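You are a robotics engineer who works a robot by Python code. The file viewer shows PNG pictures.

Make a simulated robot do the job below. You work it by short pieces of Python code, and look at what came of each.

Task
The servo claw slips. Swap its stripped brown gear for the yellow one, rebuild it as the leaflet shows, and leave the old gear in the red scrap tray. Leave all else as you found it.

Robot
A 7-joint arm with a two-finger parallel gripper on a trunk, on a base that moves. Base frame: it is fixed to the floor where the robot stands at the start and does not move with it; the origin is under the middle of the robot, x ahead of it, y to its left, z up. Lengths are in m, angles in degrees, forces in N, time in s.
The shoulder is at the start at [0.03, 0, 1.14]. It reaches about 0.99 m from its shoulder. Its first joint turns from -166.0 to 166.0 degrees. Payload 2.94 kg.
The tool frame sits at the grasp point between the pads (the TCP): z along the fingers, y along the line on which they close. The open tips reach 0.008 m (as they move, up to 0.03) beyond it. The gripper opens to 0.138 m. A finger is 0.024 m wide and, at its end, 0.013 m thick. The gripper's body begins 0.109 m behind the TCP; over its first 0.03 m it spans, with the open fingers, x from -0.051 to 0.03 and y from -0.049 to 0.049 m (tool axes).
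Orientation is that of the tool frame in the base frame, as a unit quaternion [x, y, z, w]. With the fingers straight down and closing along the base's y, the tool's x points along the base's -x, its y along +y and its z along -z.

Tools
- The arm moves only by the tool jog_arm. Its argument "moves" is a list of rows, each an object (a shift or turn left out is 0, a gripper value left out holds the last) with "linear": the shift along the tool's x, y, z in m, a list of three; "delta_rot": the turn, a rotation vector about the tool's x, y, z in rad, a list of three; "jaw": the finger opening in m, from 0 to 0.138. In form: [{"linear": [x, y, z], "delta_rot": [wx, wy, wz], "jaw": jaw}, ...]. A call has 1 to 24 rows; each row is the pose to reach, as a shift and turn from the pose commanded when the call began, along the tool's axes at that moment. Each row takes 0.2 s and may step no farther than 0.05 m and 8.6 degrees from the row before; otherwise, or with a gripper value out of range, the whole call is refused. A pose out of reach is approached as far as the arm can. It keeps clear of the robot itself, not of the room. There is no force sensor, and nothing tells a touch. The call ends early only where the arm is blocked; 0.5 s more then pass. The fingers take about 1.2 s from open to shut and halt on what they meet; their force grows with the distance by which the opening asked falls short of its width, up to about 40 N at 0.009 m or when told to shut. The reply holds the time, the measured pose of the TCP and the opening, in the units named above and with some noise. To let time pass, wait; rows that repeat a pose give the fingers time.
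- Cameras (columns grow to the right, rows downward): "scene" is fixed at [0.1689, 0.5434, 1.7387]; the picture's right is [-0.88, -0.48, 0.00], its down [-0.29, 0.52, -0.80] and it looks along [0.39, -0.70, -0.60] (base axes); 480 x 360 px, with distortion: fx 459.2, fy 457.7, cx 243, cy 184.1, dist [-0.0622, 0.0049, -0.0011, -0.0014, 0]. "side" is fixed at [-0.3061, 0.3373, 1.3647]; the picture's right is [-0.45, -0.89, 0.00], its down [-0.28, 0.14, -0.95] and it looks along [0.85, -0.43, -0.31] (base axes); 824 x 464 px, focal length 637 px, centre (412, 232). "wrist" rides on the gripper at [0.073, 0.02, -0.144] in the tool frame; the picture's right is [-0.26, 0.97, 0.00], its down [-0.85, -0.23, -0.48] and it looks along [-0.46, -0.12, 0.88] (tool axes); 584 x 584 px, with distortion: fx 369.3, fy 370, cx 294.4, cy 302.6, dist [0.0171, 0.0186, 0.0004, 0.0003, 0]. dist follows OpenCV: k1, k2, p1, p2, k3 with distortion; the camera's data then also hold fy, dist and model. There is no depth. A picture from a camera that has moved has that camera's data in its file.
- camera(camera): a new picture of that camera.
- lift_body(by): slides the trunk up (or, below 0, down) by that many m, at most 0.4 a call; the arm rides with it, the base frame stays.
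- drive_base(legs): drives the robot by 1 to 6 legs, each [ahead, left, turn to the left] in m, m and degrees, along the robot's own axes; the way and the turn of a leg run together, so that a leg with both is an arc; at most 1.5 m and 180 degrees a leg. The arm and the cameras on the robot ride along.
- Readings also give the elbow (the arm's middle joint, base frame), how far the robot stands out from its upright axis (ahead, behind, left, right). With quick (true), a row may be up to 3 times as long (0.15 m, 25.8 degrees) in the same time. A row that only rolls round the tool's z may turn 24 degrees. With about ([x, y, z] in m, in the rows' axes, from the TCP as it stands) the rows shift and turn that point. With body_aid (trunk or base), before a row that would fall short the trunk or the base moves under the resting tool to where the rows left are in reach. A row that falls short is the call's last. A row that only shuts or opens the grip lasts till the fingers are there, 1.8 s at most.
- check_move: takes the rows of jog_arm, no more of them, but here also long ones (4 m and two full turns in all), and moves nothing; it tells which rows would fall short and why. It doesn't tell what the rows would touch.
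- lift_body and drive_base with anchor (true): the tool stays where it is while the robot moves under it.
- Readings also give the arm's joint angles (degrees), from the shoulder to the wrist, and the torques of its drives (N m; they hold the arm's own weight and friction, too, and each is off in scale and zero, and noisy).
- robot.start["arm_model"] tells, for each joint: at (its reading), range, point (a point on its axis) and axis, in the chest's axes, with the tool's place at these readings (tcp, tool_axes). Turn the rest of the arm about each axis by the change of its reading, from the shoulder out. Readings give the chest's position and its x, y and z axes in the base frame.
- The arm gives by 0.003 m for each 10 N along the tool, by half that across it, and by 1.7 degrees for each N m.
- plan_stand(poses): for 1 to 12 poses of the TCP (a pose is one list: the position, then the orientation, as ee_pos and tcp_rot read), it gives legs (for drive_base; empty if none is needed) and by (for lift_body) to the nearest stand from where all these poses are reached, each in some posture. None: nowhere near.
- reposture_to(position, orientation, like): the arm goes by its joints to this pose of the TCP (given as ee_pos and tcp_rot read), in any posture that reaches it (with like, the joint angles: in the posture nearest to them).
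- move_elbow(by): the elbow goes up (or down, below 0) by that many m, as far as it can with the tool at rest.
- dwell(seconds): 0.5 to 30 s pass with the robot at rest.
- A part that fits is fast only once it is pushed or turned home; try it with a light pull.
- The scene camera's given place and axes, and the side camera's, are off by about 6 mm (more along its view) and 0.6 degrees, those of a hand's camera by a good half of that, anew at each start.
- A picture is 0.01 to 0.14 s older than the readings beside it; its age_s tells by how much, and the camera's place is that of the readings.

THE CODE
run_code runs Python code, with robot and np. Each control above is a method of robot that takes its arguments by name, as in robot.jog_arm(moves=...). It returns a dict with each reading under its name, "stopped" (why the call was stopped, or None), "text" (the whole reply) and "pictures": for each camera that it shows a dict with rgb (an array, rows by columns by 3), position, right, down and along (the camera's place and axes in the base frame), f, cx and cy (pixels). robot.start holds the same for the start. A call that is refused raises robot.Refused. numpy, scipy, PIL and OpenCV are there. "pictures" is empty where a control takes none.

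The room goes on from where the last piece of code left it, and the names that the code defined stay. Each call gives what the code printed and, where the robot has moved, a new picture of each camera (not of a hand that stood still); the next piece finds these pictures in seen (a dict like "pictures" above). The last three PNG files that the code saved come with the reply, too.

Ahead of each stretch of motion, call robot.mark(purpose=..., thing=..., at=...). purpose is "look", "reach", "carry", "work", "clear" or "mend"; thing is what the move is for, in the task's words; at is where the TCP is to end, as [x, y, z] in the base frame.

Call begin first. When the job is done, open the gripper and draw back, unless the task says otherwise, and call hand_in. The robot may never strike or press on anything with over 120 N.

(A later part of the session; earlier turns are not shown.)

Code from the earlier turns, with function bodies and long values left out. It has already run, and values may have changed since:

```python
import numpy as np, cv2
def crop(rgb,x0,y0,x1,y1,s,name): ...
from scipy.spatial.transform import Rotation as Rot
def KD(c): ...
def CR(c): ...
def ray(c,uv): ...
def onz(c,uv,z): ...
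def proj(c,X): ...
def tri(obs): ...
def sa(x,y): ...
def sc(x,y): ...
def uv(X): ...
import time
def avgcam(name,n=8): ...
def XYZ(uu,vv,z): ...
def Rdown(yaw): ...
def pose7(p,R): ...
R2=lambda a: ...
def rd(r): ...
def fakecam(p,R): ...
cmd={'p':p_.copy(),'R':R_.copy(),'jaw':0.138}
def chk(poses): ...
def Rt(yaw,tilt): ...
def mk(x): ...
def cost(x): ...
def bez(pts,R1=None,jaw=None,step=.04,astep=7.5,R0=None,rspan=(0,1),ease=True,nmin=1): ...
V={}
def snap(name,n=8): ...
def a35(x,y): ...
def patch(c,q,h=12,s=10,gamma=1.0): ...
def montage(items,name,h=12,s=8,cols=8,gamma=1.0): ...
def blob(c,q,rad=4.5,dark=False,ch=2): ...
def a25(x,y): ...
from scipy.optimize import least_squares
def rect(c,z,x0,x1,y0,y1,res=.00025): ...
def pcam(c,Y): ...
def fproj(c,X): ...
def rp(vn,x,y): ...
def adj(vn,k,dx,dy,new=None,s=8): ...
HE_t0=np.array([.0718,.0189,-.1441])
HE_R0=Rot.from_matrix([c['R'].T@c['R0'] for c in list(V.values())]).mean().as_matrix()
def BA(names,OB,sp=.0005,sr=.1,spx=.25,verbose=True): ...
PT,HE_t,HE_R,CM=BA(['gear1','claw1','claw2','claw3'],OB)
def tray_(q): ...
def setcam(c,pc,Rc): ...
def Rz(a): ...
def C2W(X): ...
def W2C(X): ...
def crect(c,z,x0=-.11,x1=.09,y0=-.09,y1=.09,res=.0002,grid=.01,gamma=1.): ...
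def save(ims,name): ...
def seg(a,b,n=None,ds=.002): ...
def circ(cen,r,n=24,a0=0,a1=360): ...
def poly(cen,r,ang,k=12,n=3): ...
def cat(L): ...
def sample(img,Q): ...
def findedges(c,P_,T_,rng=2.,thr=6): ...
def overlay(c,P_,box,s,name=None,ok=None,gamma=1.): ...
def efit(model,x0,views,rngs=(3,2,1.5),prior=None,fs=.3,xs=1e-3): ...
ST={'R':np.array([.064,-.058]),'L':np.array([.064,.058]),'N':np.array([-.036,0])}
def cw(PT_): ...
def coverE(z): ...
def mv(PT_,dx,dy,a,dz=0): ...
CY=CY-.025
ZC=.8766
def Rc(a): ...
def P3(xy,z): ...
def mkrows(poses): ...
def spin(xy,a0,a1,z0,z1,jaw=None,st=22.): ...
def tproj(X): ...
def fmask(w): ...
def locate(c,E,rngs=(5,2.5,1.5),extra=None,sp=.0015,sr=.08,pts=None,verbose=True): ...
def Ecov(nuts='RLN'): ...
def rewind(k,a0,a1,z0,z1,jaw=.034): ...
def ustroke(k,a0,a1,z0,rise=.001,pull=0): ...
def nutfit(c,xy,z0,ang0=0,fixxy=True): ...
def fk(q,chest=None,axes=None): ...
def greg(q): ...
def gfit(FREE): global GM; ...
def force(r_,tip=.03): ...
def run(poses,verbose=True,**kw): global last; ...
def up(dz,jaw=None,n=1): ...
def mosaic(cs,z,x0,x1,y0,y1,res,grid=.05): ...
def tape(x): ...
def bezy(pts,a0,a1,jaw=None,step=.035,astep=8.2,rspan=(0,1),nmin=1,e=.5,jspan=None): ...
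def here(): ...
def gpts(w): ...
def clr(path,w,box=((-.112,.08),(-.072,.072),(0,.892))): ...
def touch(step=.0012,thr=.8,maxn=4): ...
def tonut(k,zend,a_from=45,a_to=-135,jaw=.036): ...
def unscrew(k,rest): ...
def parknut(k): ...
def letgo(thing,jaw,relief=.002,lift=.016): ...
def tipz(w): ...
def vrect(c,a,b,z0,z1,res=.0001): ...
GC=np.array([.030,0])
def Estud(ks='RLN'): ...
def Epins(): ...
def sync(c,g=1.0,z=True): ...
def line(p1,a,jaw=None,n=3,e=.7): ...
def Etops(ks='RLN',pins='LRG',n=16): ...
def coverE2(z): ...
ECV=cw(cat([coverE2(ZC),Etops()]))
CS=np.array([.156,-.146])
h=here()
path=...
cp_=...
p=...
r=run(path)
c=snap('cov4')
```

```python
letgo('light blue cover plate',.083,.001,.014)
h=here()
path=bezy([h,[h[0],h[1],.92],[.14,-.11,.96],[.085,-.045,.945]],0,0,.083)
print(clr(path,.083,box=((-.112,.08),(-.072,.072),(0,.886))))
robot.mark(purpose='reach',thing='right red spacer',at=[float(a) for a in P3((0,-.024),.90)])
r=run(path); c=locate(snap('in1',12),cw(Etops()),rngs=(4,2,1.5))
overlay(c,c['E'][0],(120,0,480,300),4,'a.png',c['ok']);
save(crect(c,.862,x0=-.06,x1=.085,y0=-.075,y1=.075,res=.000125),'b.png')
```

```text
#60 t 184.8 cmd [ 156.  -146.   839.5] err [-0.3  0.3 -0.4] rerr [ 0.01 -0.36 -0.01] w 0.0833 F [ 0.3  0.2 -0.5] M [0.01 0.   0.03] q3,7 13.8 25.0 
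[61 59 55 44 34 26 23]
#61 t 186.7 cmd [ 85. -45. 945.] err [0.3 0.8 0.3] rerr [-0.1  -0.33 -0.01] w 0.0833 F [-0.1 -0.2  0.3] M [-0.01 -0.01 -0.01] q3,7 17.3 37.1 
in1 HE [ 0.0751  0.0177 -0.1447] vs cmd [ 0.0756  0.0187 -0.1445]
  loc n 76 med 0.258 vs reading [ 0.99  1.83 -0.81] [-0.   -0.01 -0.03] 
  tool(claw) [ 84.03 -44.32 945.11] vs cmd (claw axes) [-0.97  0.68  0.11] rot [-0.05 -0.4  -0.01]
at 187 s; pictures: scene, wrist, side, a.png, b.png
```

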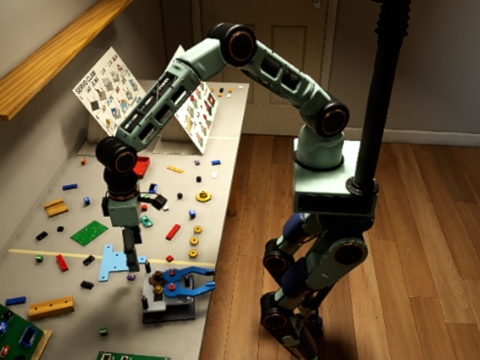

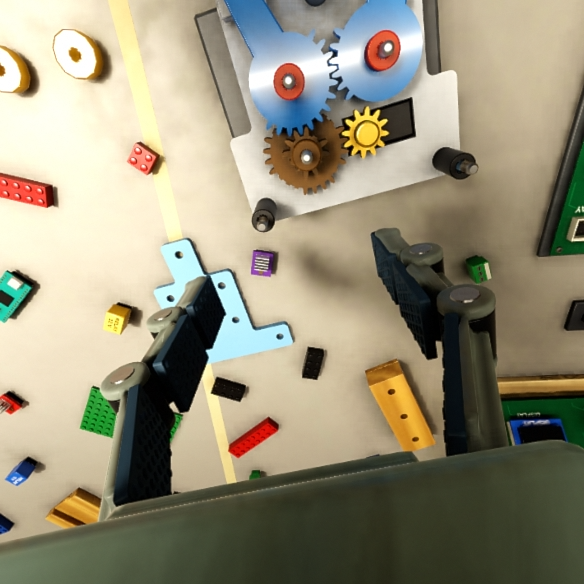

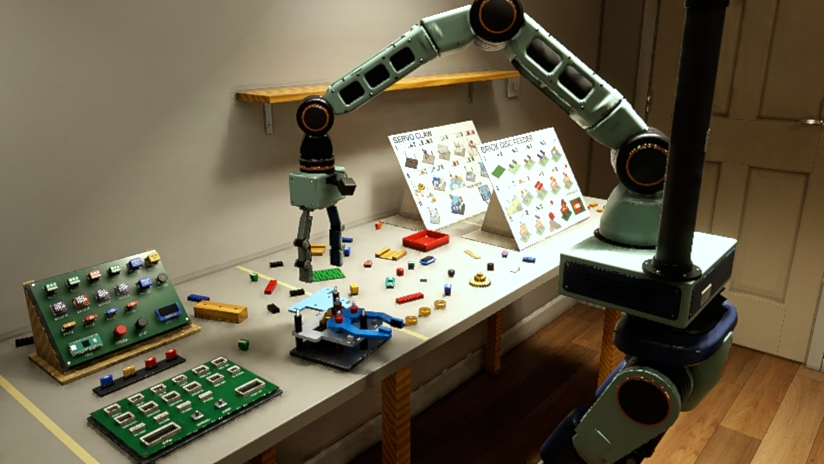

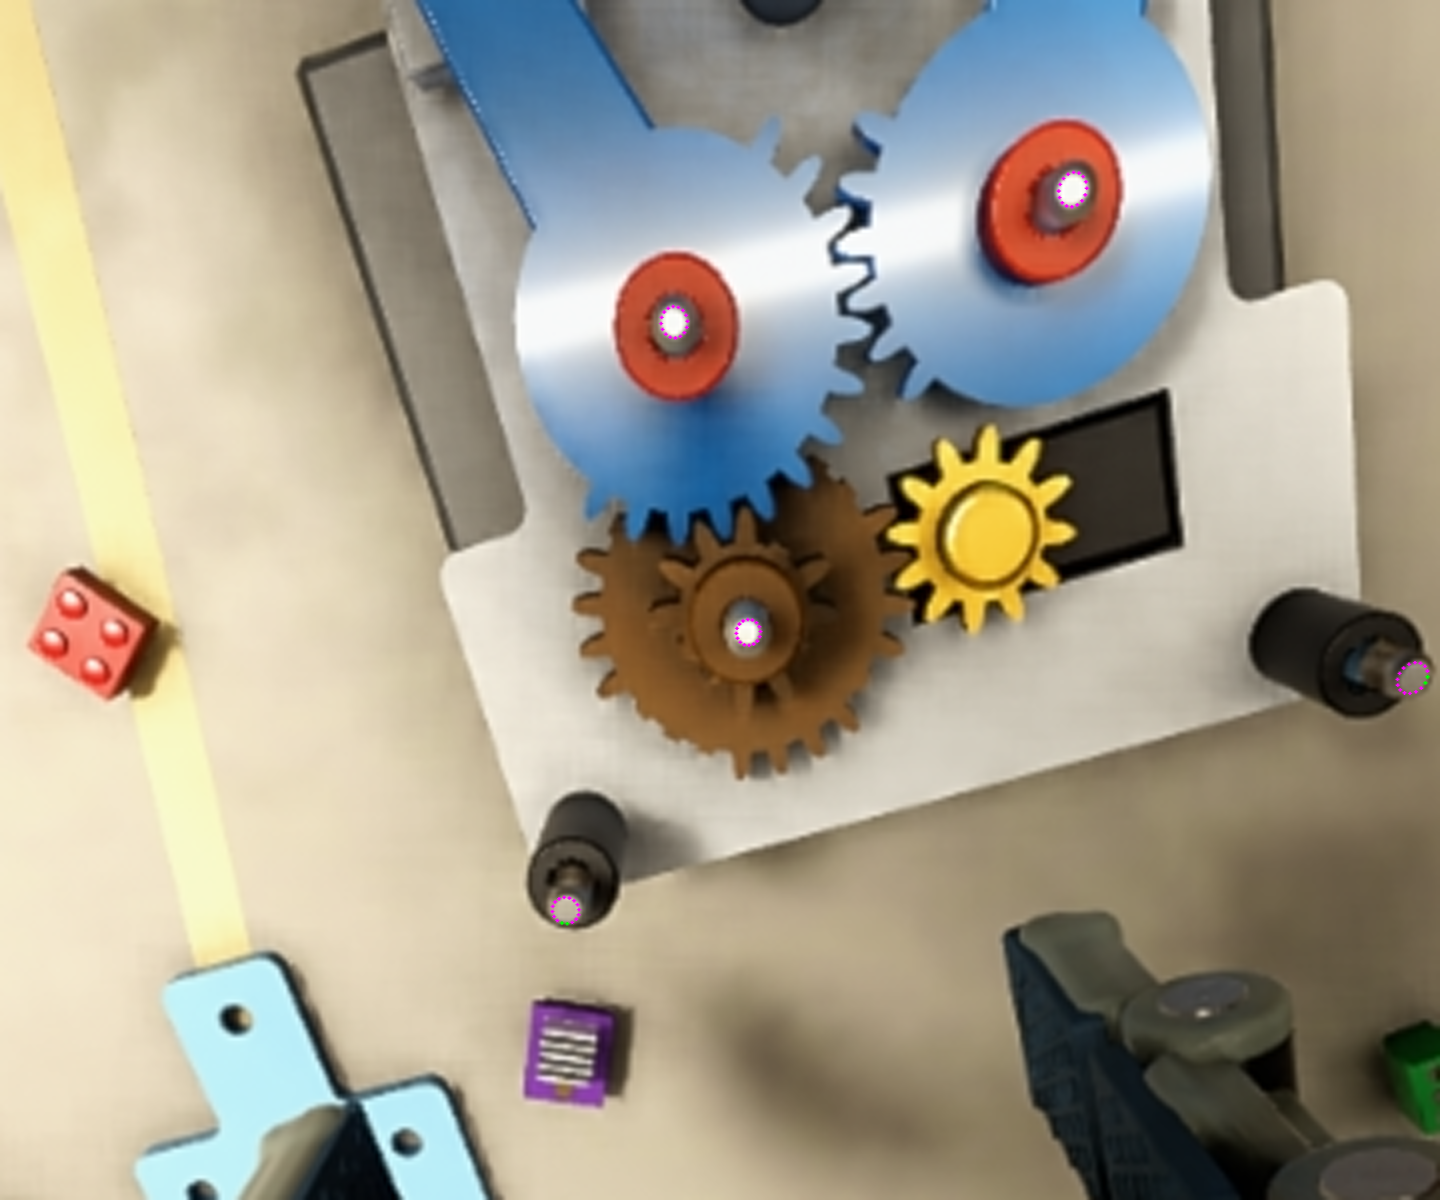

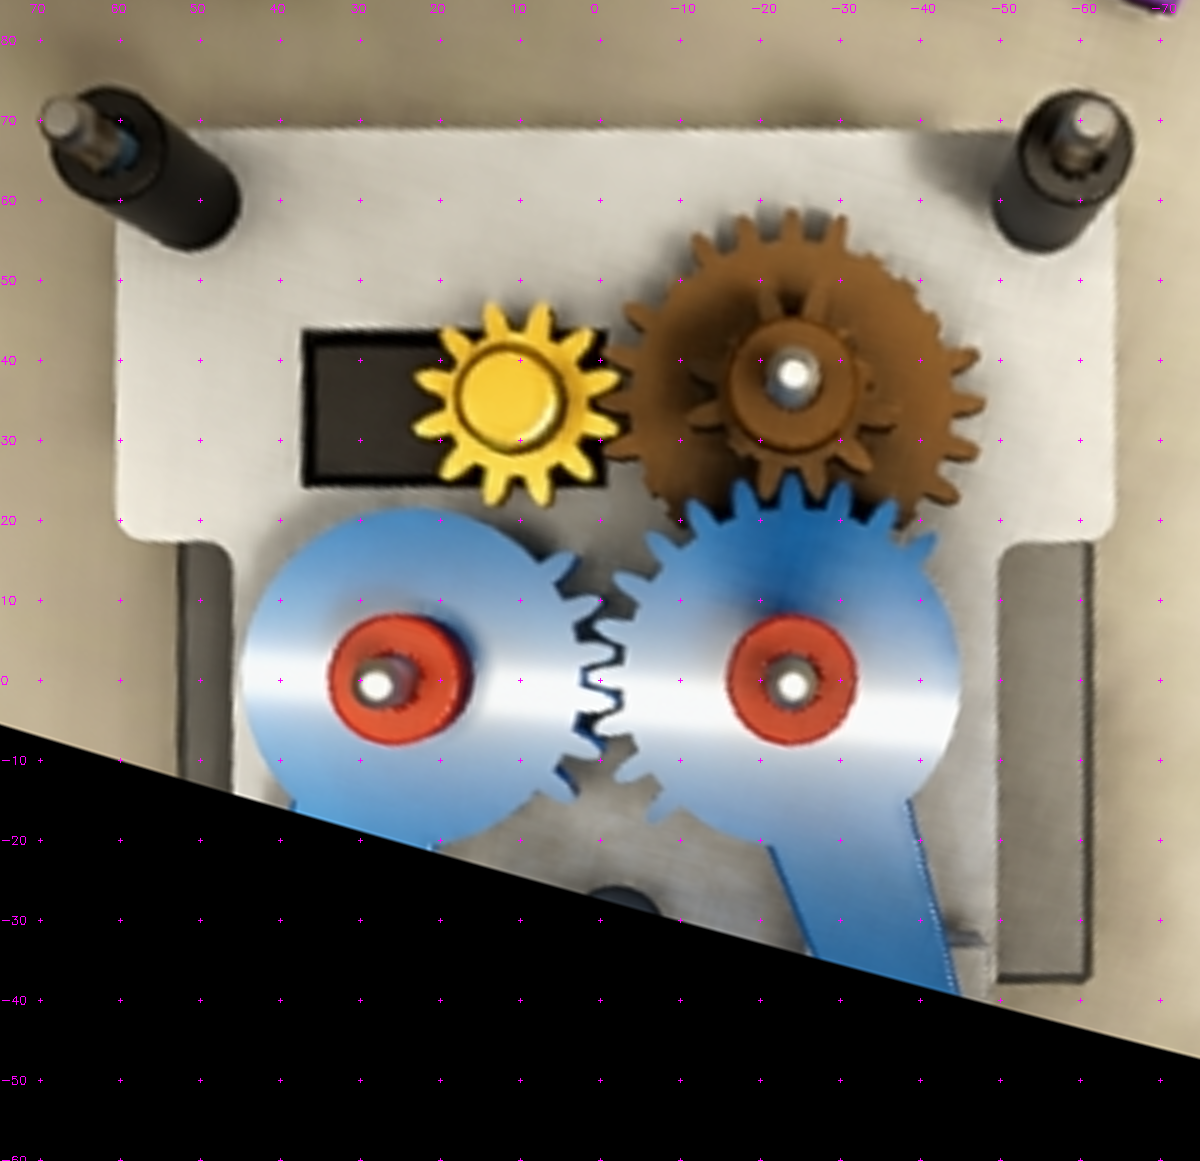

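```python
sync(c,.5,z=False)
PR=np.array([0,-.024]);PG=np.array([.036,-.024]);PL=np.array([0,.024])
h=here()
r=run(bezy([h,[.02,-.029,.945],[*PR,.94],[*PR,.924]],0,0,.027,step=.025))
c=locate(snap('sp0',12),cw(Etops()),rngs=(4,2,1.5))
overlay(c,c['E'][0],(120,20,520,400),3.5,'a.png',c['ok']);
save(crect(c,.862,x0=-.12,x1=.04,y0=-.07,y1=.07,res=.000125),'b.png')
```

```text
#62 t 188.0 cmd [  0. -24. 924.] err [-1.3  0.2  0. ] rerr [ 0.04 -0.25  0.1 ] w 0.0268 F [-0.   0.2 -1.1] M [-0.01 -0.05  0.01] q3,7 17.2 45.0 
sp0 HE [ 0.0721  0.0213 -0.1437] vs cmd [ 0.0741  0.0213 -0.1434]
  loc n 35 med 0.37 vs reading [ 0.19 -1.06  0.74] [ 0. -0. -0.] 
  tool(claw) [ -1.74 -22.81 924.57] vs cmd (claw axes) [-1.74  1.19  0.57] rot [-0.05 -0.41 -0.09]
at 188 s; pictures: scene, wrist, side, a.png, b.png
```

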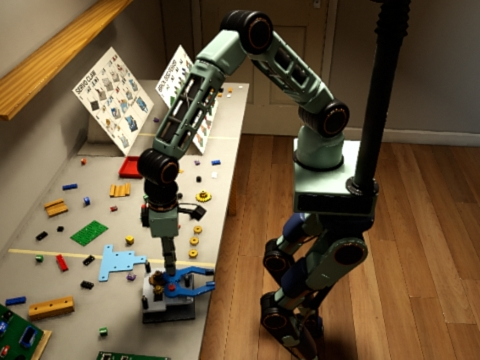

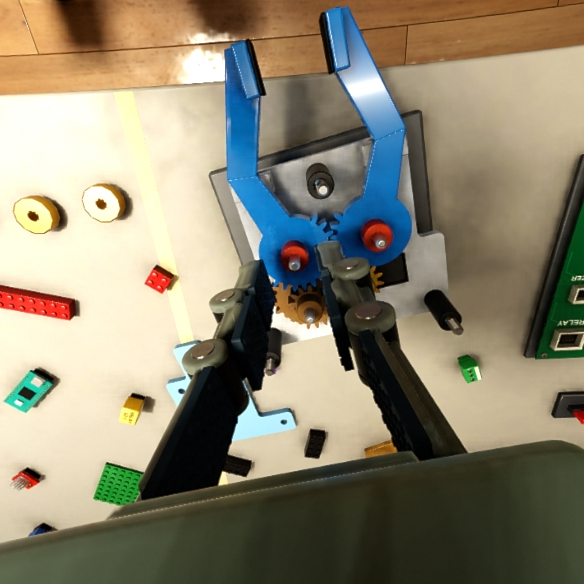

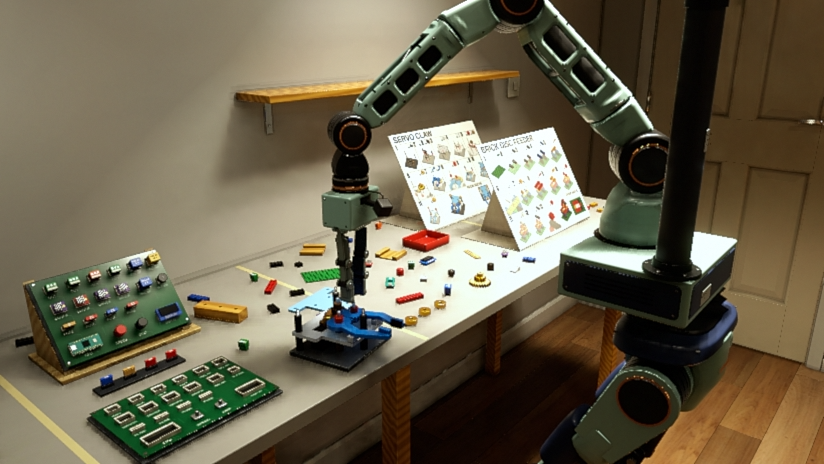

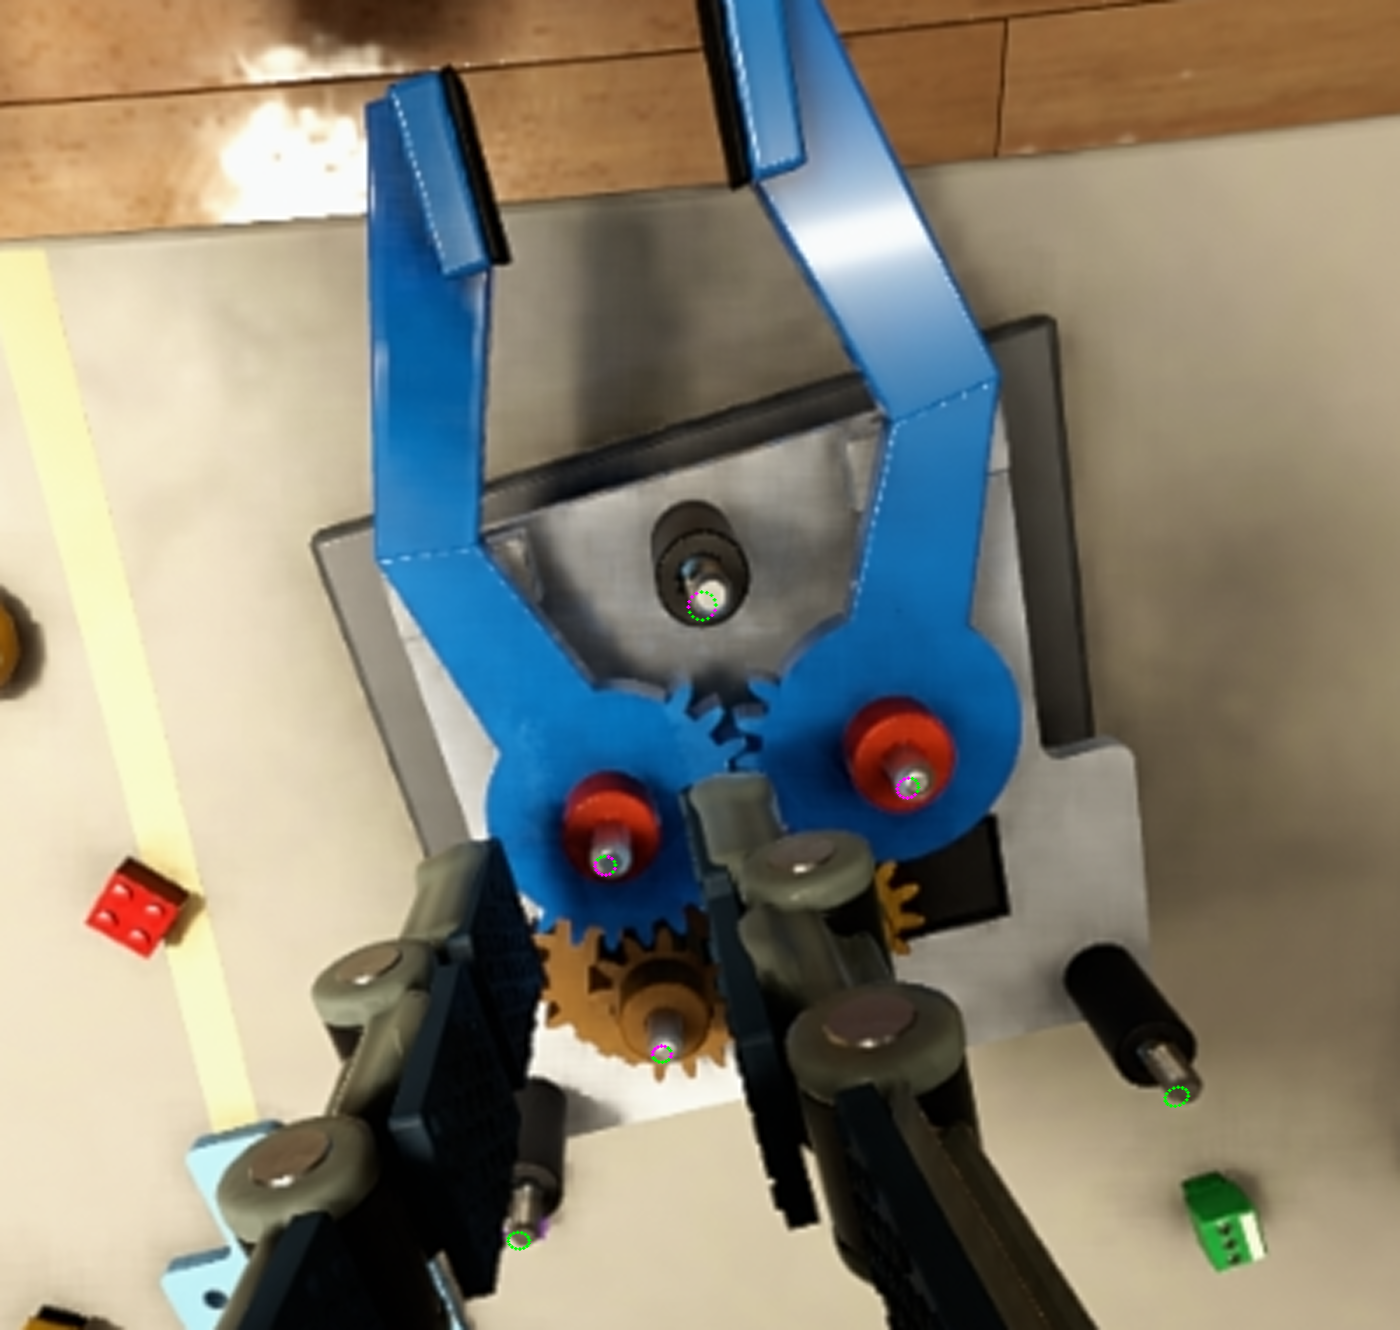

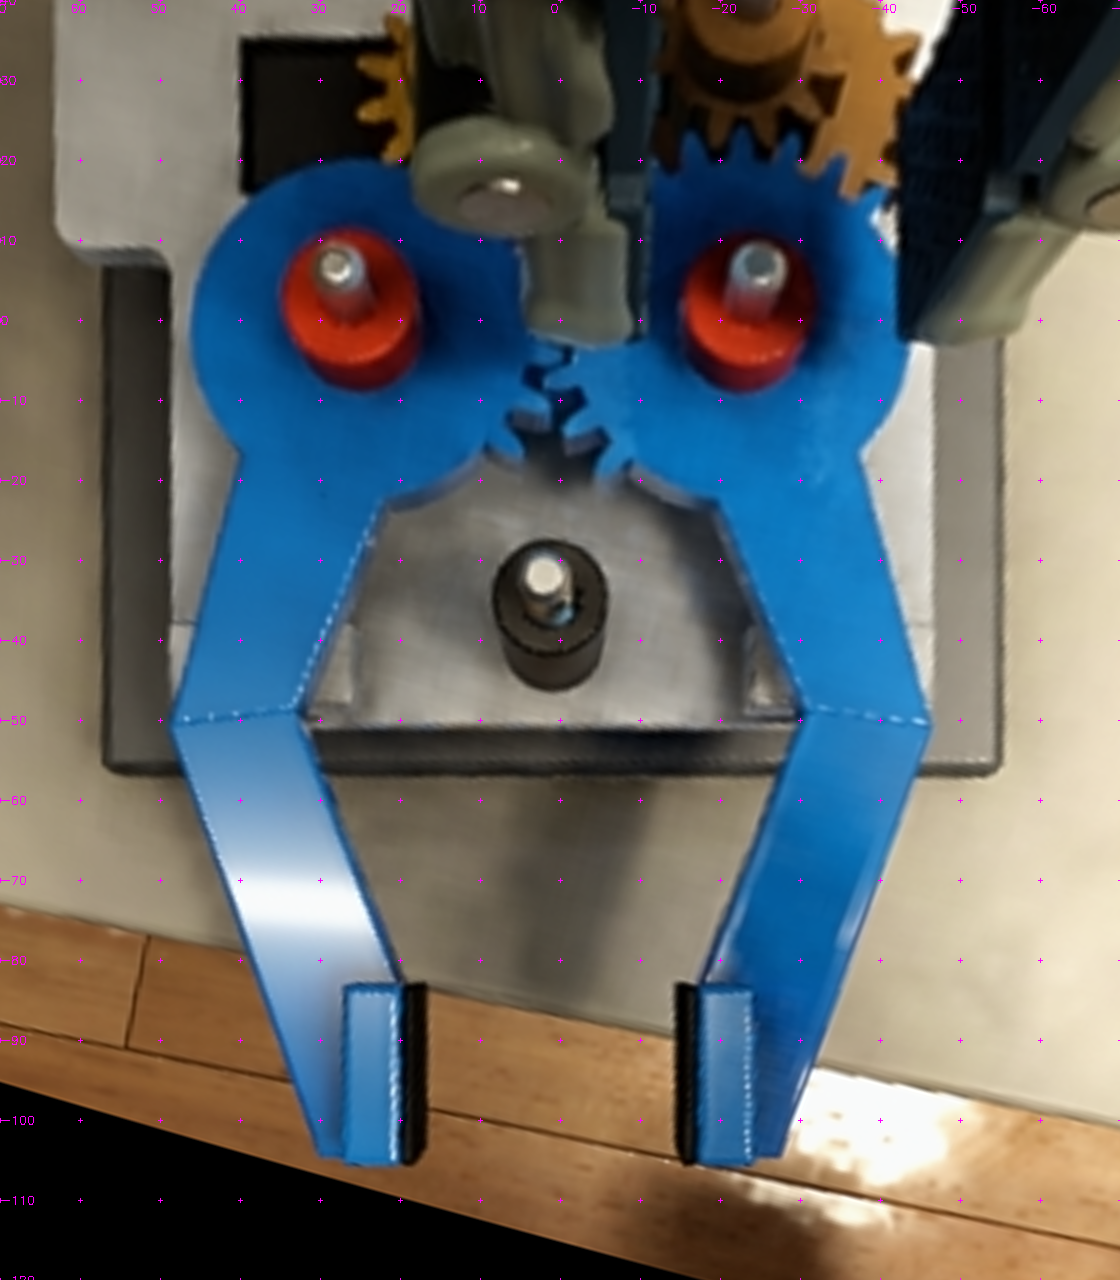

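```python
def pnp(c,Xs,qs,sp=.0015,sr=.08):
    if 'pos0' not in c: c['pos0']=c['position'].copy(); c['R0']=CR(c)
    R0=c['R0']@HE_R0.T; p0=c['pos0']-R0@HE_t0; Xw=C2W(np.array(Xs,float)); qs=np.array(qs,float)
    def cam(x):
        R=Rot.from_rotvec(x[3:]).as_matrix()@R0; return p0+x[:3]+R@HE_t,R@HE_R
    def f(x):
        pc,Rc_=cam(x); return np.r_[((pcam(c,(Xw-pc)@Rc_)-qs)/.3).ravel(),x[:3]/sp,x[3:]/np.radians(sr)]
    s=least_squares(f,np.zeros(6),x_scale=1e-3); setcam(c,*cam(s.x))
    c['err']=c['tp']-c['cp']; c['rerr']=Rot.from_matrix(c['tR']@c['cR'].T).as_rotvec(degrees=True)
    print('pnp res',np.round(s.fun[:-6]*.3,2),'vs reading',np.round(s.x[:3]*1000,2),'tool',np.round(W2C(c['tp'])*1000,2)); return c
TOP={'sN':(*ST['N'],.8849),'sL':(*ST['L'],.8849),'sR':(*ST['R'],.8849),'pR':(*PR,.8797),'pL':(*PL,.8797),'pG':(*PG,.8797)}
f_=lambda x,y:(120+x/3.5-.5,20+y/3.5-.5)
pnp(V['sp0'],[TOP[k] for k in['sN','pR','pL','sL','sR']],[f_(709,596),f_(611,858),f_(912,780),f_(1181,1093),f_(521,1236)])
zm=.846
save([crect(V['in1'],zm,x0=-.07,x1=.09,y0=-.085,y1=.085,res=.0002),crect(V['sp0'],zm,x0=-.07,x1=.09,y0=-.085,y1=.085,res=.0002)],'a.png')
save([crect(V[k],.802,x0=-.08,x1=.1,y0=-.085,y1=.085,res=.0003) for k in['in1','sp0','nR0']],'b.png')
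save([crect(V[k],.862,x0=-.12,x1=.04,y0=-.06,y1=.06,res=.0002) for k in['claw3','sp0','cov0']],'c.png')
```

```text
pnp res [-0.32  0.21 -0.44  0.1   0.42  0.21  0.26 -0.39  0.09 -0.19] vs reading [ 1.62 -1.33  0.59] tool [ -0.71 -23.85 924.42]
at 188 s; pictures: a.png, b.png, c.png
```

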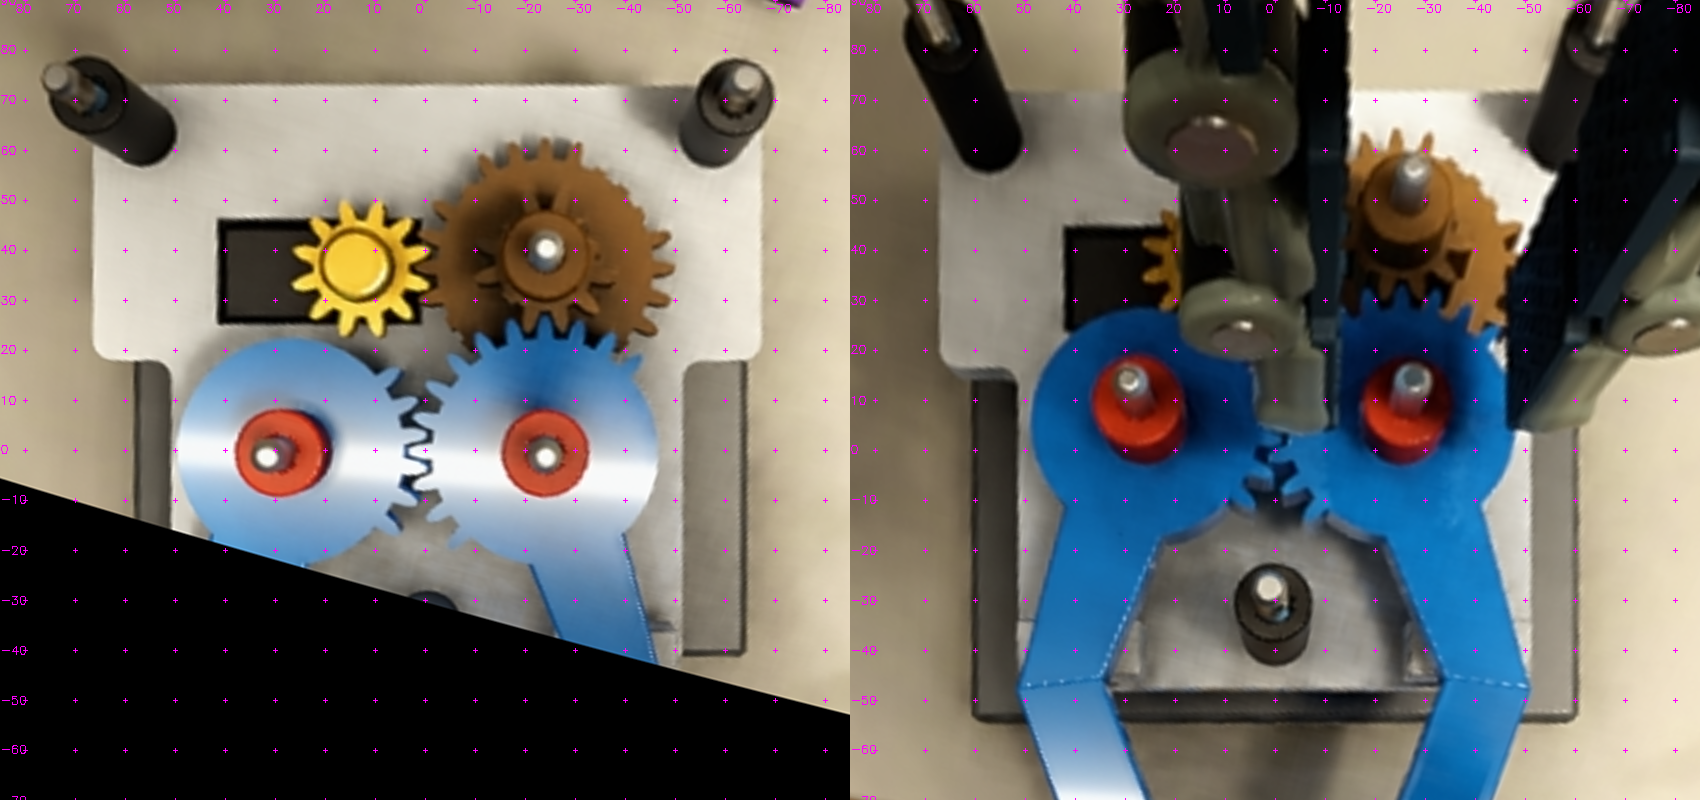

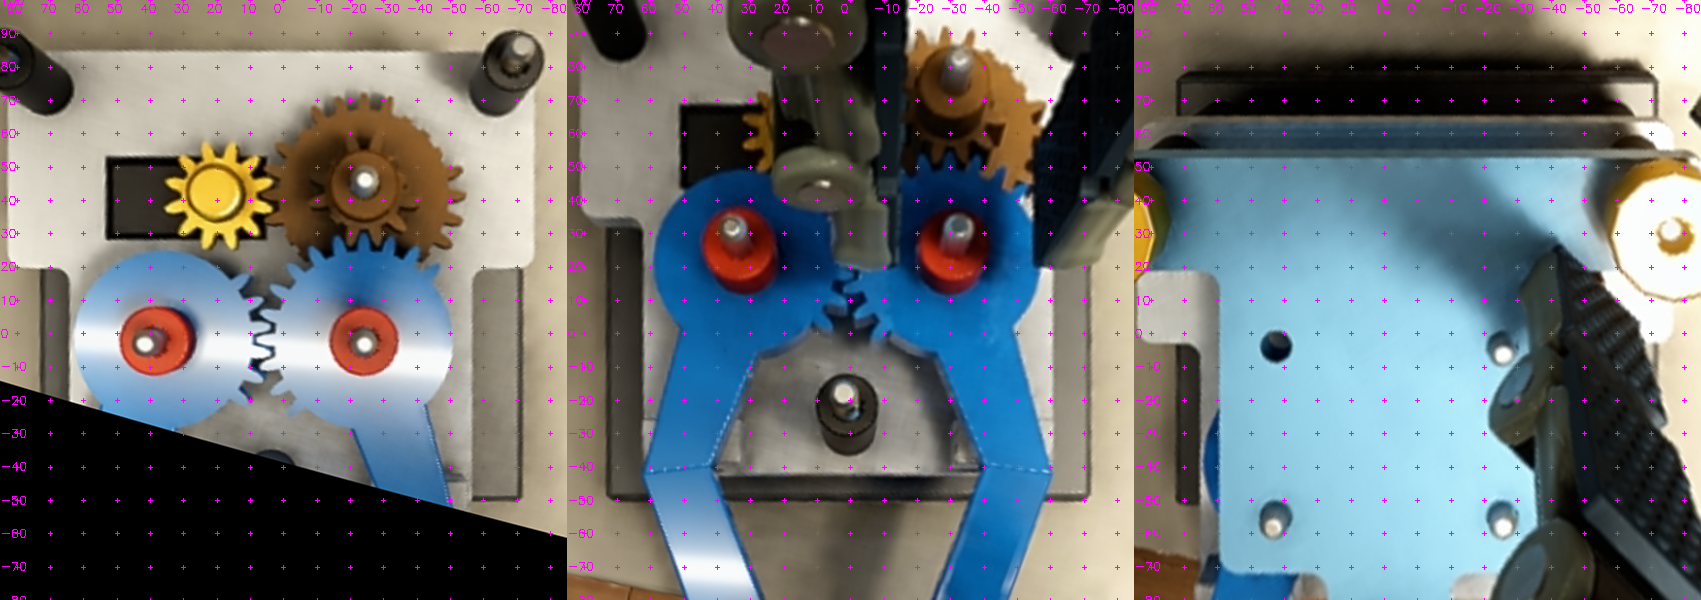

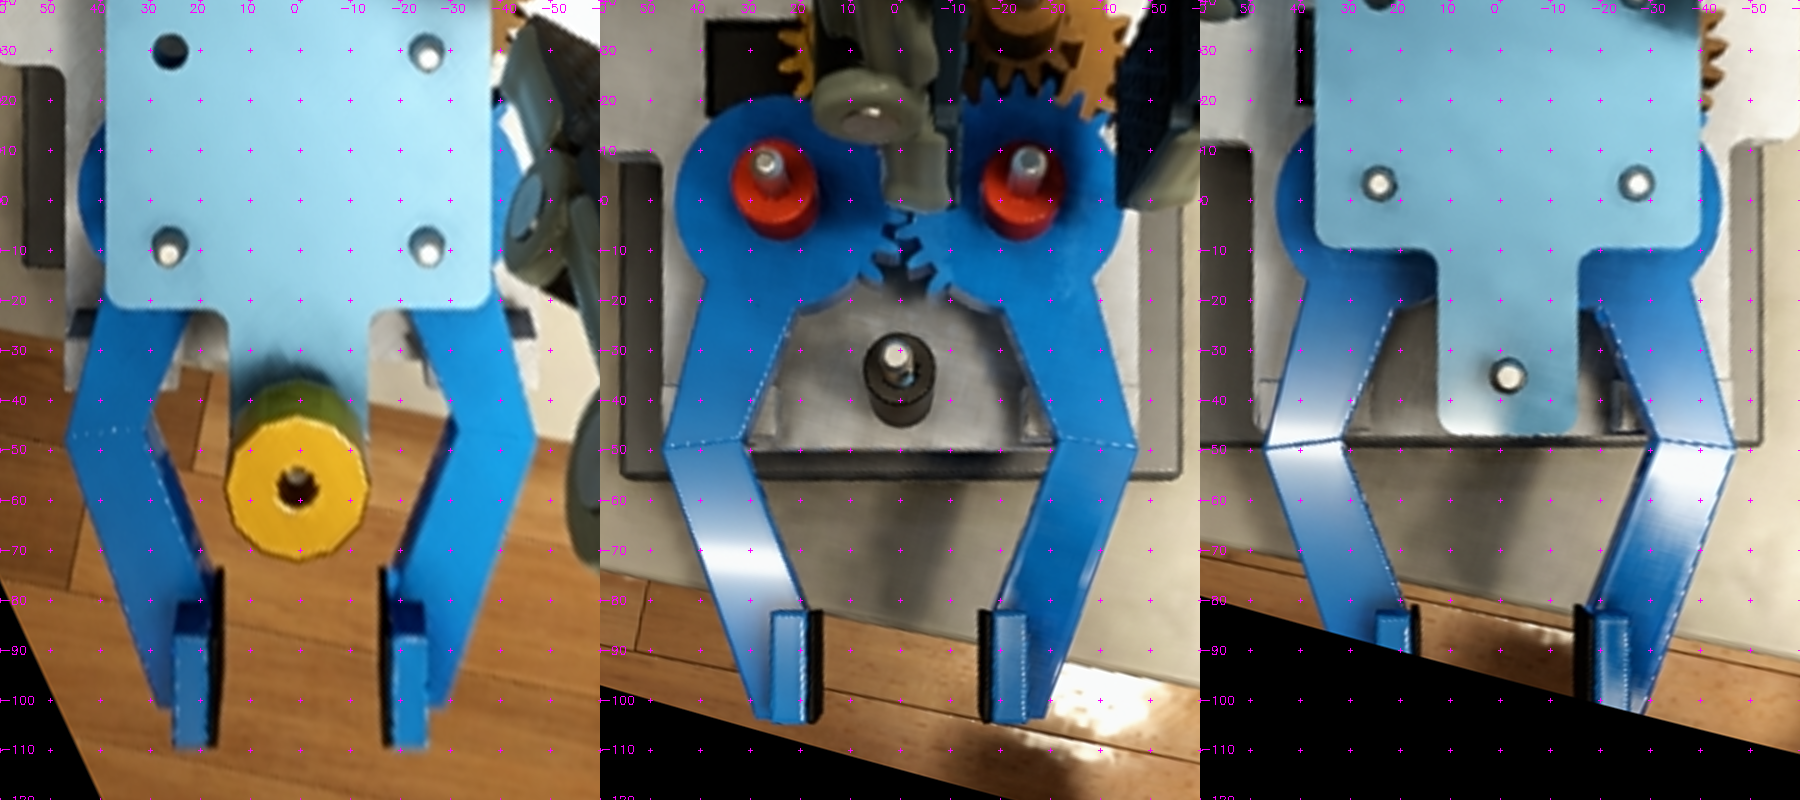

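```python
class Pr:
    """prism; poly in mm (claw frame), use: per-edge flags, bot: use bottom edges where the side faces the camera"""
    def __init__(s,poly_,z0,z1,use=None,bot=False,name='',ds=2.,trim=1.,T=None,topall=False):
        s.p=np.array(poly_,float); s.z0=z0; s.z1=z1; n=len(s.p)
        s.use=np.ones(n,bool) if use is None else (np.zeros(n,bool) if use is False else np.array(use,bool))
        s.bot=bot; s.name=name; s.ds=ds; s.trim=trim; s.topall=topall
        q=np.roll(s.p,-1,0); s.sg=np.sign((s.p[:,0]*q[:,1]-s.p[:,1]*q[:,0]).sum())
        s.T=T  # optional (R,t) mm, applied to the 3D points
    def W(s,X): return C2W((X if s.T is None else X@s.T[0].T+s.T[1])/1000)
    def local(s,Xw):
        X=W2C(Xw)*1000
        return X if s.T is None else (X-s.T[1])@s.T[0]
    def plan(s,c):
        C=s.local(c['position']); q=np.roll(s.p,-1,0); I=[];Tt=[];B=[]
        for i in np.where(s.use)[0]:
            d=q[i]-s.p[i]; L=np.linalg.norm(d); nn=s.sg*np.array([d[1],-d[0]])/L
            tr=min(s.trim,L*.25); n=max(1,int((L-2*tr)/s.ds+.5))
            for t in (tr+(L-2*tr)*(np.arange(n)+.5)/n)/L:
                f=nn@(C[:2]-s.p[i]-d*t)/(C[2]-s.z1)*(s.z1-s.z0)
                if f<.12 or (s.topall and f>1.6): I.append(i);Tt.append(t);B.append(0)
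                elif s.bot and (f>1.6 or s.bot==2): I.append(i);Tt.append(t);B.append(1)
        return np.array(I,int),np.array(Tt),np.array(B,bool)
    def pts(s,pl):
        I,Tt,B=pl; a=s.p[I]; d=np.roll(s.p,-1,0)[I]-a
        X=np.c_[a+d*Tt[:,None],np.where(B,s.z0,s.z1)]; Xw=s.W(X)
        Tw=s.W(X+np.c_[d/np.linalg.norm(d,axis=1)[:,None],0*Tt])-Xw
        return Xw,Tw*1000
    def hides(s,c,Xw,marg):
        C=s.local(c['position']); X=s.local(Xw); res=.25; lo=s.p.min(0)-4; sz=((s.p.max(0)+4-lo)/res).astype(int)
        m=np.zeros((sz[1],sz[0]),np.uint8); cv2.fillPoly(m,[np.round((s.p-lo)/res).astype(np.int32)],1)
        k=int(round(abs(marg)/res))*2+1; ker=cv2.getStructuringElement(cv2.MORPH_ELLIPSE,(k,k)); m=cv2.dilate(m,ker) if marg>0 else cv2.erode(m,ker)
        h=np.zeros(len(X),bool)
        for z in np.linspace(s.z0,s.z1,int((s.z1-s.z0)/2.5)+2):
            t=(z-X[:,2])/(C[2]-X[:,2]); Y=np.round((X[:,:2]+(C[:2]-X[:,:2])*t[:,None]-lo)/res).astype(int)
            ins=(z>X[:,2]+.5)&(Y>=0).all(1)&(Y<sz).all(1); h[ins]|=m[Y[ins,1],Y[ins,0]]>0
        return h
def cpoly(cx,cy,r,n=24,a0=0): a=np.radians(a0)+np.arange(n)*2*np.pi/n; return np.c_[cx+r*np.cos(a),cy+r*np.sin(a)]
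def teeth(N,angs):
    L=[]
    for a in angs:
        for r_,w_ in [(N-2.5,-1.55 if N>12 else -1.35),(N-.3,-1.38),(N+1.9,-.5),(N+1.9,.5),(N-.3,1.38),(N-2.5,1.55 if N>12 else 1.35)]:
            b=np.radians(a); L.append((r_*np.cos(b)-w_*np.sin(b),r_*np.sin(b)+w_*np.cos(b)))
    return L
def rot2(P_,a,cen=(0,0)): return np.array(P_,float)@R2(np.radians(a)).T+cen
def gpoly(cx,cy,N,ph): return rot2(teeth(N,np.arange(N)*360/N),ph,(cx,cy))
M=dict(zm=842.5,xr=74.,yw=68.,xn=18.,yn=52.,xf=-46.,wx0=25.5,wx1=46.5,wy1=42.5,zb=802.,xbf=-48.5,yb=71.,xbr=76.,zj=859.,rd=21.5,
       ay=39.,Kx=-49.5,Ky=47.5,Ty=29.,by=21.5,kx=-48.,ky=32.,ty=19.5,zs=869.,rs=8.,zp=858.,zh=869.,zg=850.5,zc=876.6,zpin=879.7,zst=884.9,zblk=866.,aL=0.,aR=0.)
def jawpoly(M,side):
    """about its pin; right jaw as built, left is the mirror with fewer teeth"""
    arc=lambda a0,a1,n:[(M['rd']*np.cos(a),M['rd']*np.sin(a)) for a in np.radians(np.linspace(a0,a1,n))]
    if side=='R': T_=teeth(24,np.arange(-45,136,15)); a0,a1=-52,142
    else: T_=teeth(24,np.arange(52.5,128,15)); a0,a1=46,134
    A=[(-15.8,24-M['ay']),(M['Kx'],24-M['Ky']),(-103,24-M['Ty']),(-103,24-15.5),(-82,24-15.5),(-82,24-M['ty']),(M['kx'],24-M['ky']),(-21.4,24-M['by'])][::-1]
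    a2=arc(a1,168,5); a3=arc(230,360+a0,24)
    P_=np.array(T_+a2+A+a3); use=[1]*(len(T_)-1)+[0]+[1]*4+[0]+[1,1,0,0,0,1,1,0]+[1]*23+[0]
    if side=='L': P_=P_*[1,-1]
    return P_,use
def Rz3(a): return Rz(a)
def jawpr(M,side,T=None):
    P_,use=jawpoly(M,side); cen=(0,24 if side=='L' else -24); sg=1 if side=='L' else -1
    if T is None: T=(Rz(M['a'+side]),np.array([*cen,0.]))
    blk=np.array([(-82,-8.5),(-104,-8.5),(-104,1.8),(-82,1.8)])*[1,sg]
    return [Pr(P_,M['zj']-8,M['zj'],use,bot=True,name='jaw'+side,T=T,trim=1.5),Pr(blk,M['zj']-8,M['zblk'],False,T=T)]
def covpr(M,T=None):
    P_=[(76,-70),(76,70),(52,70),(52,36),(-12,36),(-12,13),(-47,13),(-47,-13),(-12,-13),(-12,-36),(52,-36),(52,-70)]
    return [Pr(P_,M['zc']-6,M['zc'],bot=True,name='cover',trim=4.5,T=T)]
def gearpr(M,ph=0,T=None,use=None):
    if T is None: T=(Rz(ph),np.array([36.,-24,0]))
    return [Pr(gpoly(0,0,24,0),M['zg']-8,M['zg'],use,name='big',T=T,trim=.3),Pr(gpoly(0,0,12,15),M['zg'],M['zj'],use,name='small',T=T,trim=.3),Pr(cpoly(0,0,8),M['zj'],M['zh'],name='hub',T=T)]
def model(M,parts):
    L=[Pr([(M['xbr'],-M['yb']),(M['xbr'],M['yb']),(M['xbf'],M['yb']),(M['xbf'],-M['yb'])],794.2,M['zb'],name='base',trim=3,ds=3),
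       Pr([(M['xr'],-M['yw']),(M['xr'],M['yw']),(M['xn'],M['yw']),(M['xn'],M['yn']),(M['xf'],M['yn']),(M['xf'],-M['yn']),(M['xn'],-M['yn']),(M['xn'],-M['yw'])],M['zm']-6,M['zm'],name='mid',trim=4.5),
       Pr([(M['wx0'],0),(M['wx1'],0),(M['wx1'],M['wy1']),(M['wx0'],M['wy1'])],M['zm']-.1,M['zm'],[0,1,1,1],name='win'),
       Pr(gpoly(36,12,12,15),M['zg']-8,M['zg'],name='pinion',trim=.3),Pr(cpoly(36,12,7),M['zg'],M['zp'],False),
       Pr(cpoly(0,24,M['rs']),M['zj'],M['zs'],name='spL')]+jawpr(M,'L')
    for sy in(1,-1): L.append(Pr([(-35,sy*25),(-35,sy*52),(-46,sy*52),(-46,sy*25)],M['zm'],M['zj']-8,False))
    for k in ST:
        x,y=ST[k]*1000; L+=[Pr(cpoly(x,y,7),802,870.6,False),Pr(cpoly(x,y,2.9,12),870.6,M['zst']-3,False),Pr(cpoly(x,y,1.9,12),M['zst']-.1,M['zst'],name='stud')]
        if 'n'+k in parts: L.append(Pr(cpoly(x,y,13,12),M['zc'],M['zc']+11.5,name='nut',use=False))
    for x,y in [(0,24),(0,-24),(36,-24)]: L+=[Pr(cpoly(x,y,2.9,12),M['zm'],M['zpin']-3,False),Pr(cpoly(x,y,1.55,12),M['zpin']-.1,M['zpin'],name='pin')]
    if 'jaw' in parts: L+=jawpr(M,'R')
    if 'sp' in parts: L.append(Pr(cpoly(0,-24,M['rs']),M['zj'],M['zs'],name='spR'))
    if 'brown' in parts: L+=gearpr(M,0,use=False)
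    if 'yellow' in parts: L+=gearpr(M,M.get('aG',0))
    if 'cover' in parts: L+=covpr(M)
    return L
def plan(c,prs,occ=(),fm=True):
    m=fmask(c['w']) if fm and 'w' in c else None; out=[]
    for i,p in enumerate(prs):
        if not p.use.any(): out.append(None); continue
        pl=p.plan(c)
        if len(pl[0])==0: out.append(None); continue
        X,_=p.pts(pl); q=fproj(c,X); ok=(q>5).all(1)&(q<578).all(1)
        if m is not None: qi=np.clip(q,0,583).astype(int); ok&=m[qi[:,1],qi[:,0]]==0
        for o in list(prs)+list(occ):
            if ok.any(): ok&=~o.hides(c,X,-.3 if o is p else 1.0)
        out.append(tuple(a[ok] for a in pl) if ok.any() else None)
    return out
def mpts(prs,pls): return cat([p.pts(pl) for p,pl in zip(prs,pls) if pl is not None])
def jointfit(views,free,rngs=(3,2,1.3),sr=.07,sp=.0009,sM=1.5):
    """views: [(cam,parts)]; free: names in M"""
    M0=dict(M); nv=len(views); base=[]
    for c,_ in views:
        if 'pos0' not in c: c['pos0']=c['position'].copy(); c['R0']=CR(c)
        R0=c['R0']@HE_R0.T; base.append((c['pos0']-R0@HE_t0,R0))
    x=np.r_[np.concatenate([np.r_[(c['tp']-b[0])*1000,Rot.from_matrix(c['tR']@b[1].T).as_rotvec(degrees=True)] for (c,_),b in zip(views,base)]),[M[k] for k in free]]
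    def cam(x,i):
        R=Rot.from_rotvec(x[6*i+3:6*i+6],degrees=True).as_matrix()@base[i][1]; return base[i][0]+x[6*i:6*i+3]/1000+R@HE_t,R@HE_R
    def getM(x): return dict(M,**dict(zip(free,x[6*nv:])))
    for rng in rngs:
        data=[]
        for i,(c,parts) in enumerate(views):
            setcam(c,*cam(x,i)); prs=model(getM(x),parts); pls=plan(c,prs); E=mpts(prs,pls); tq,n,ok,st=findedges(c,E[0],E[1],rng); data.append((pls,tq,n,ok)); c['E']=E;c['ok']=ok
        cache={}
        def f(x):
            key=x[6*nv:].tobytes()
            if key not in cache:
                mm={}; cache[key]=[mpts(mm.setdefault(tuple(parts),None) or model(getM(x),parts),d[0])[0] for (c,parts),d in zip(views,data)]
            res=[]
            for i,((c,parts),(pls,tq,n,ok),X) in enumerate(zip(views,data,cache[key])):
                pc,Rc_=cam(x,i); res.append(((pcam(c,(X-pc)@Rc_)-tq)*n).sum(1)[ok])
            d=x[:6*nv].reshape(-1,6)
            return np.r_[np.concatenate(res),.6*(d[:,:3]/sp/1000).ravel(),.6*(d[:,3:]/sr).ravel(),.6*(x[6*nv:]-[M0[k] for k in free])/sM]
        npri=len(x)
        def loss(z):
            rho=np.array([np.log1p(z),1/(1+z),-1/(1+z)**2]); rho[0,-npri:]=z[-npri:];rho[1,-npri:]=1;rho[2,-npri:]=0; return rho
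        s=least_squares(f,x,loss=loss,f_scale=.3 if rng<2.5 else .8,max_nfev=15); x=s.x
    print('med',np.median(np.abs(s.fun[:-npri])),len(s.fun))
    for i,(c,_) in enumerate(views):
        setcam(c,*cam(x,i)); c['err']=c['tp']-c['cp']; c['rerr']=Rot.from_matrix(c['tR']@c['cR'].T).as_rotvec(degrees=True)
        print(np.round(x[6*i:6*i+6],2),'tool',np.round(W2C(c['tp'])*1000,2),'err',np.round(c['err']@Rz(CY)*1000,2))
    return getM(x)
ALL=['jaw','sp','brown']
views=[(V[k],ALL+['cover','nR','nL','nN']) for k in['claw1','claw2','claw3','nR0']]+[(V['nN0'],ALL+['cover','nL','nN']),(V['nL0'],ALL+['cover','nL']),(V['cov0'],ALL+['cover']),(V['cov1'],ALL+['cover']),(V['in1'],ALL),(V['sp0'],ALL)]
free=[k for k in M if k not in('zp','zblk','zc','aR')]
t=time.time(); M1=jointfit(views,free); print(time.time()-t); print({k:round(v_,2) for k,v_ in M1.items()})
overlay(V['sp0'],V['sp0']['E'][0],(180,0,480,380),3.5,'a.png',V['sp0']['ok']);overlay(V['in1'],V['in1']['E'][0],(180,0,490,240),4,'b.png',V['in1']['ok']);
```

```text
med 0.10869327304579418 3452
[-0.31 -0.68  0.04 -0.06  0.02  0.01] tool [ 56.02 -24.71 964.72] err [-2.24 -1.03 -0.28]
[ 0.83  0.71  0.44  0.03  0.01 -0.02] tool [ 65.9  -52.54 954.77] err [-1.09 -0.98 -0.23]
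[-0.39  0.06  0.2   0.02 -0.02 -0.01] tool [ 68.49 -59.72 937.84] err [-0.89 -0.96 -0.16]
[ 0.25  1.47 -1.63 -0.04 -0.06 -0.01] tool [ 64.3  -57.62 912.29] err [0.3  0.38 2.69]
[ 0.58  1.12 -0.22  0.04  0.04  0.01] tool [-36.56  -0.2  914.23] err [-0.56 -0.2  -0.77]
[-0.68  0.08 -1.59  0.05 -0.   -0.01] tool [ 62.79  58.3  914.42] err [-1.21  0.3  -1.08]
[ 0.43 -0.48 -1.4  -0.02 -0.03 -0.12] tool [ 29.03   0.56 945.36] err [-0.97  0.56  0.36]
[-0.85  0.17 -1.94 -0.13  0.   -0.02] tool [ 29.26  -0.03 901.26] err [-0.74 -0.03 -2.44]
[ 0.75  1.81 -1.46 -0.06 -0.06  0.02] tool [ 83.82 -44.2  944.46] err [-1.18  0.8  -0.54]
[ 1.48 -1.56 -0.92 -0.11 -0.08  0.06] tool [ -0.96 -23.95 922.9 ] err [-0.96  0.05 -1.1 ]
34.52750849723816
{'zm': np.float64(840.93), 'xr': np.float64(74.0), 'yw': np.float64(67.98), 'xn': np.float64(17.91), 'yn': np.float64(52.01), 'xf': np.float64(-46.94), 'wx0': np.float64(25.27), 'wx1': np.float64(46.73), 'wy1': np.float64(42.7), 'zb': np.float64(801.98), 'xbf': np.float64(-48.63), 'yb': np.float64(72.36), 'xbr': np.float64(76.0), 'zj': np.float64(858.85), 'rd': np.float64(21.32), 'ay': np.float64(39.09), 'Kx': np.float64(-49.97), 'Ky': np.float64(48.13), 'Ty': np.float64(29.68), 'by': np.float64(21.01), 'kx': np.float64(-48.25), 'ky': np.float64(32.16), 'ty': np.float64(19.13), 'zs': np.float64(869.77), 'rs': np.float64(7.93), 'zp': 858.0, 'zh': np.float64(867.41), 'zg': np.float64(849.65), 'zc': 876.6, 'zpin': np.float64(879.11), 'zst': np.float64(883.94), 'zblk': 866.0, 'aL': np.float64(0.13), 'aR': 0.0}
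at 188 s; pictures: a.png, b.png
```

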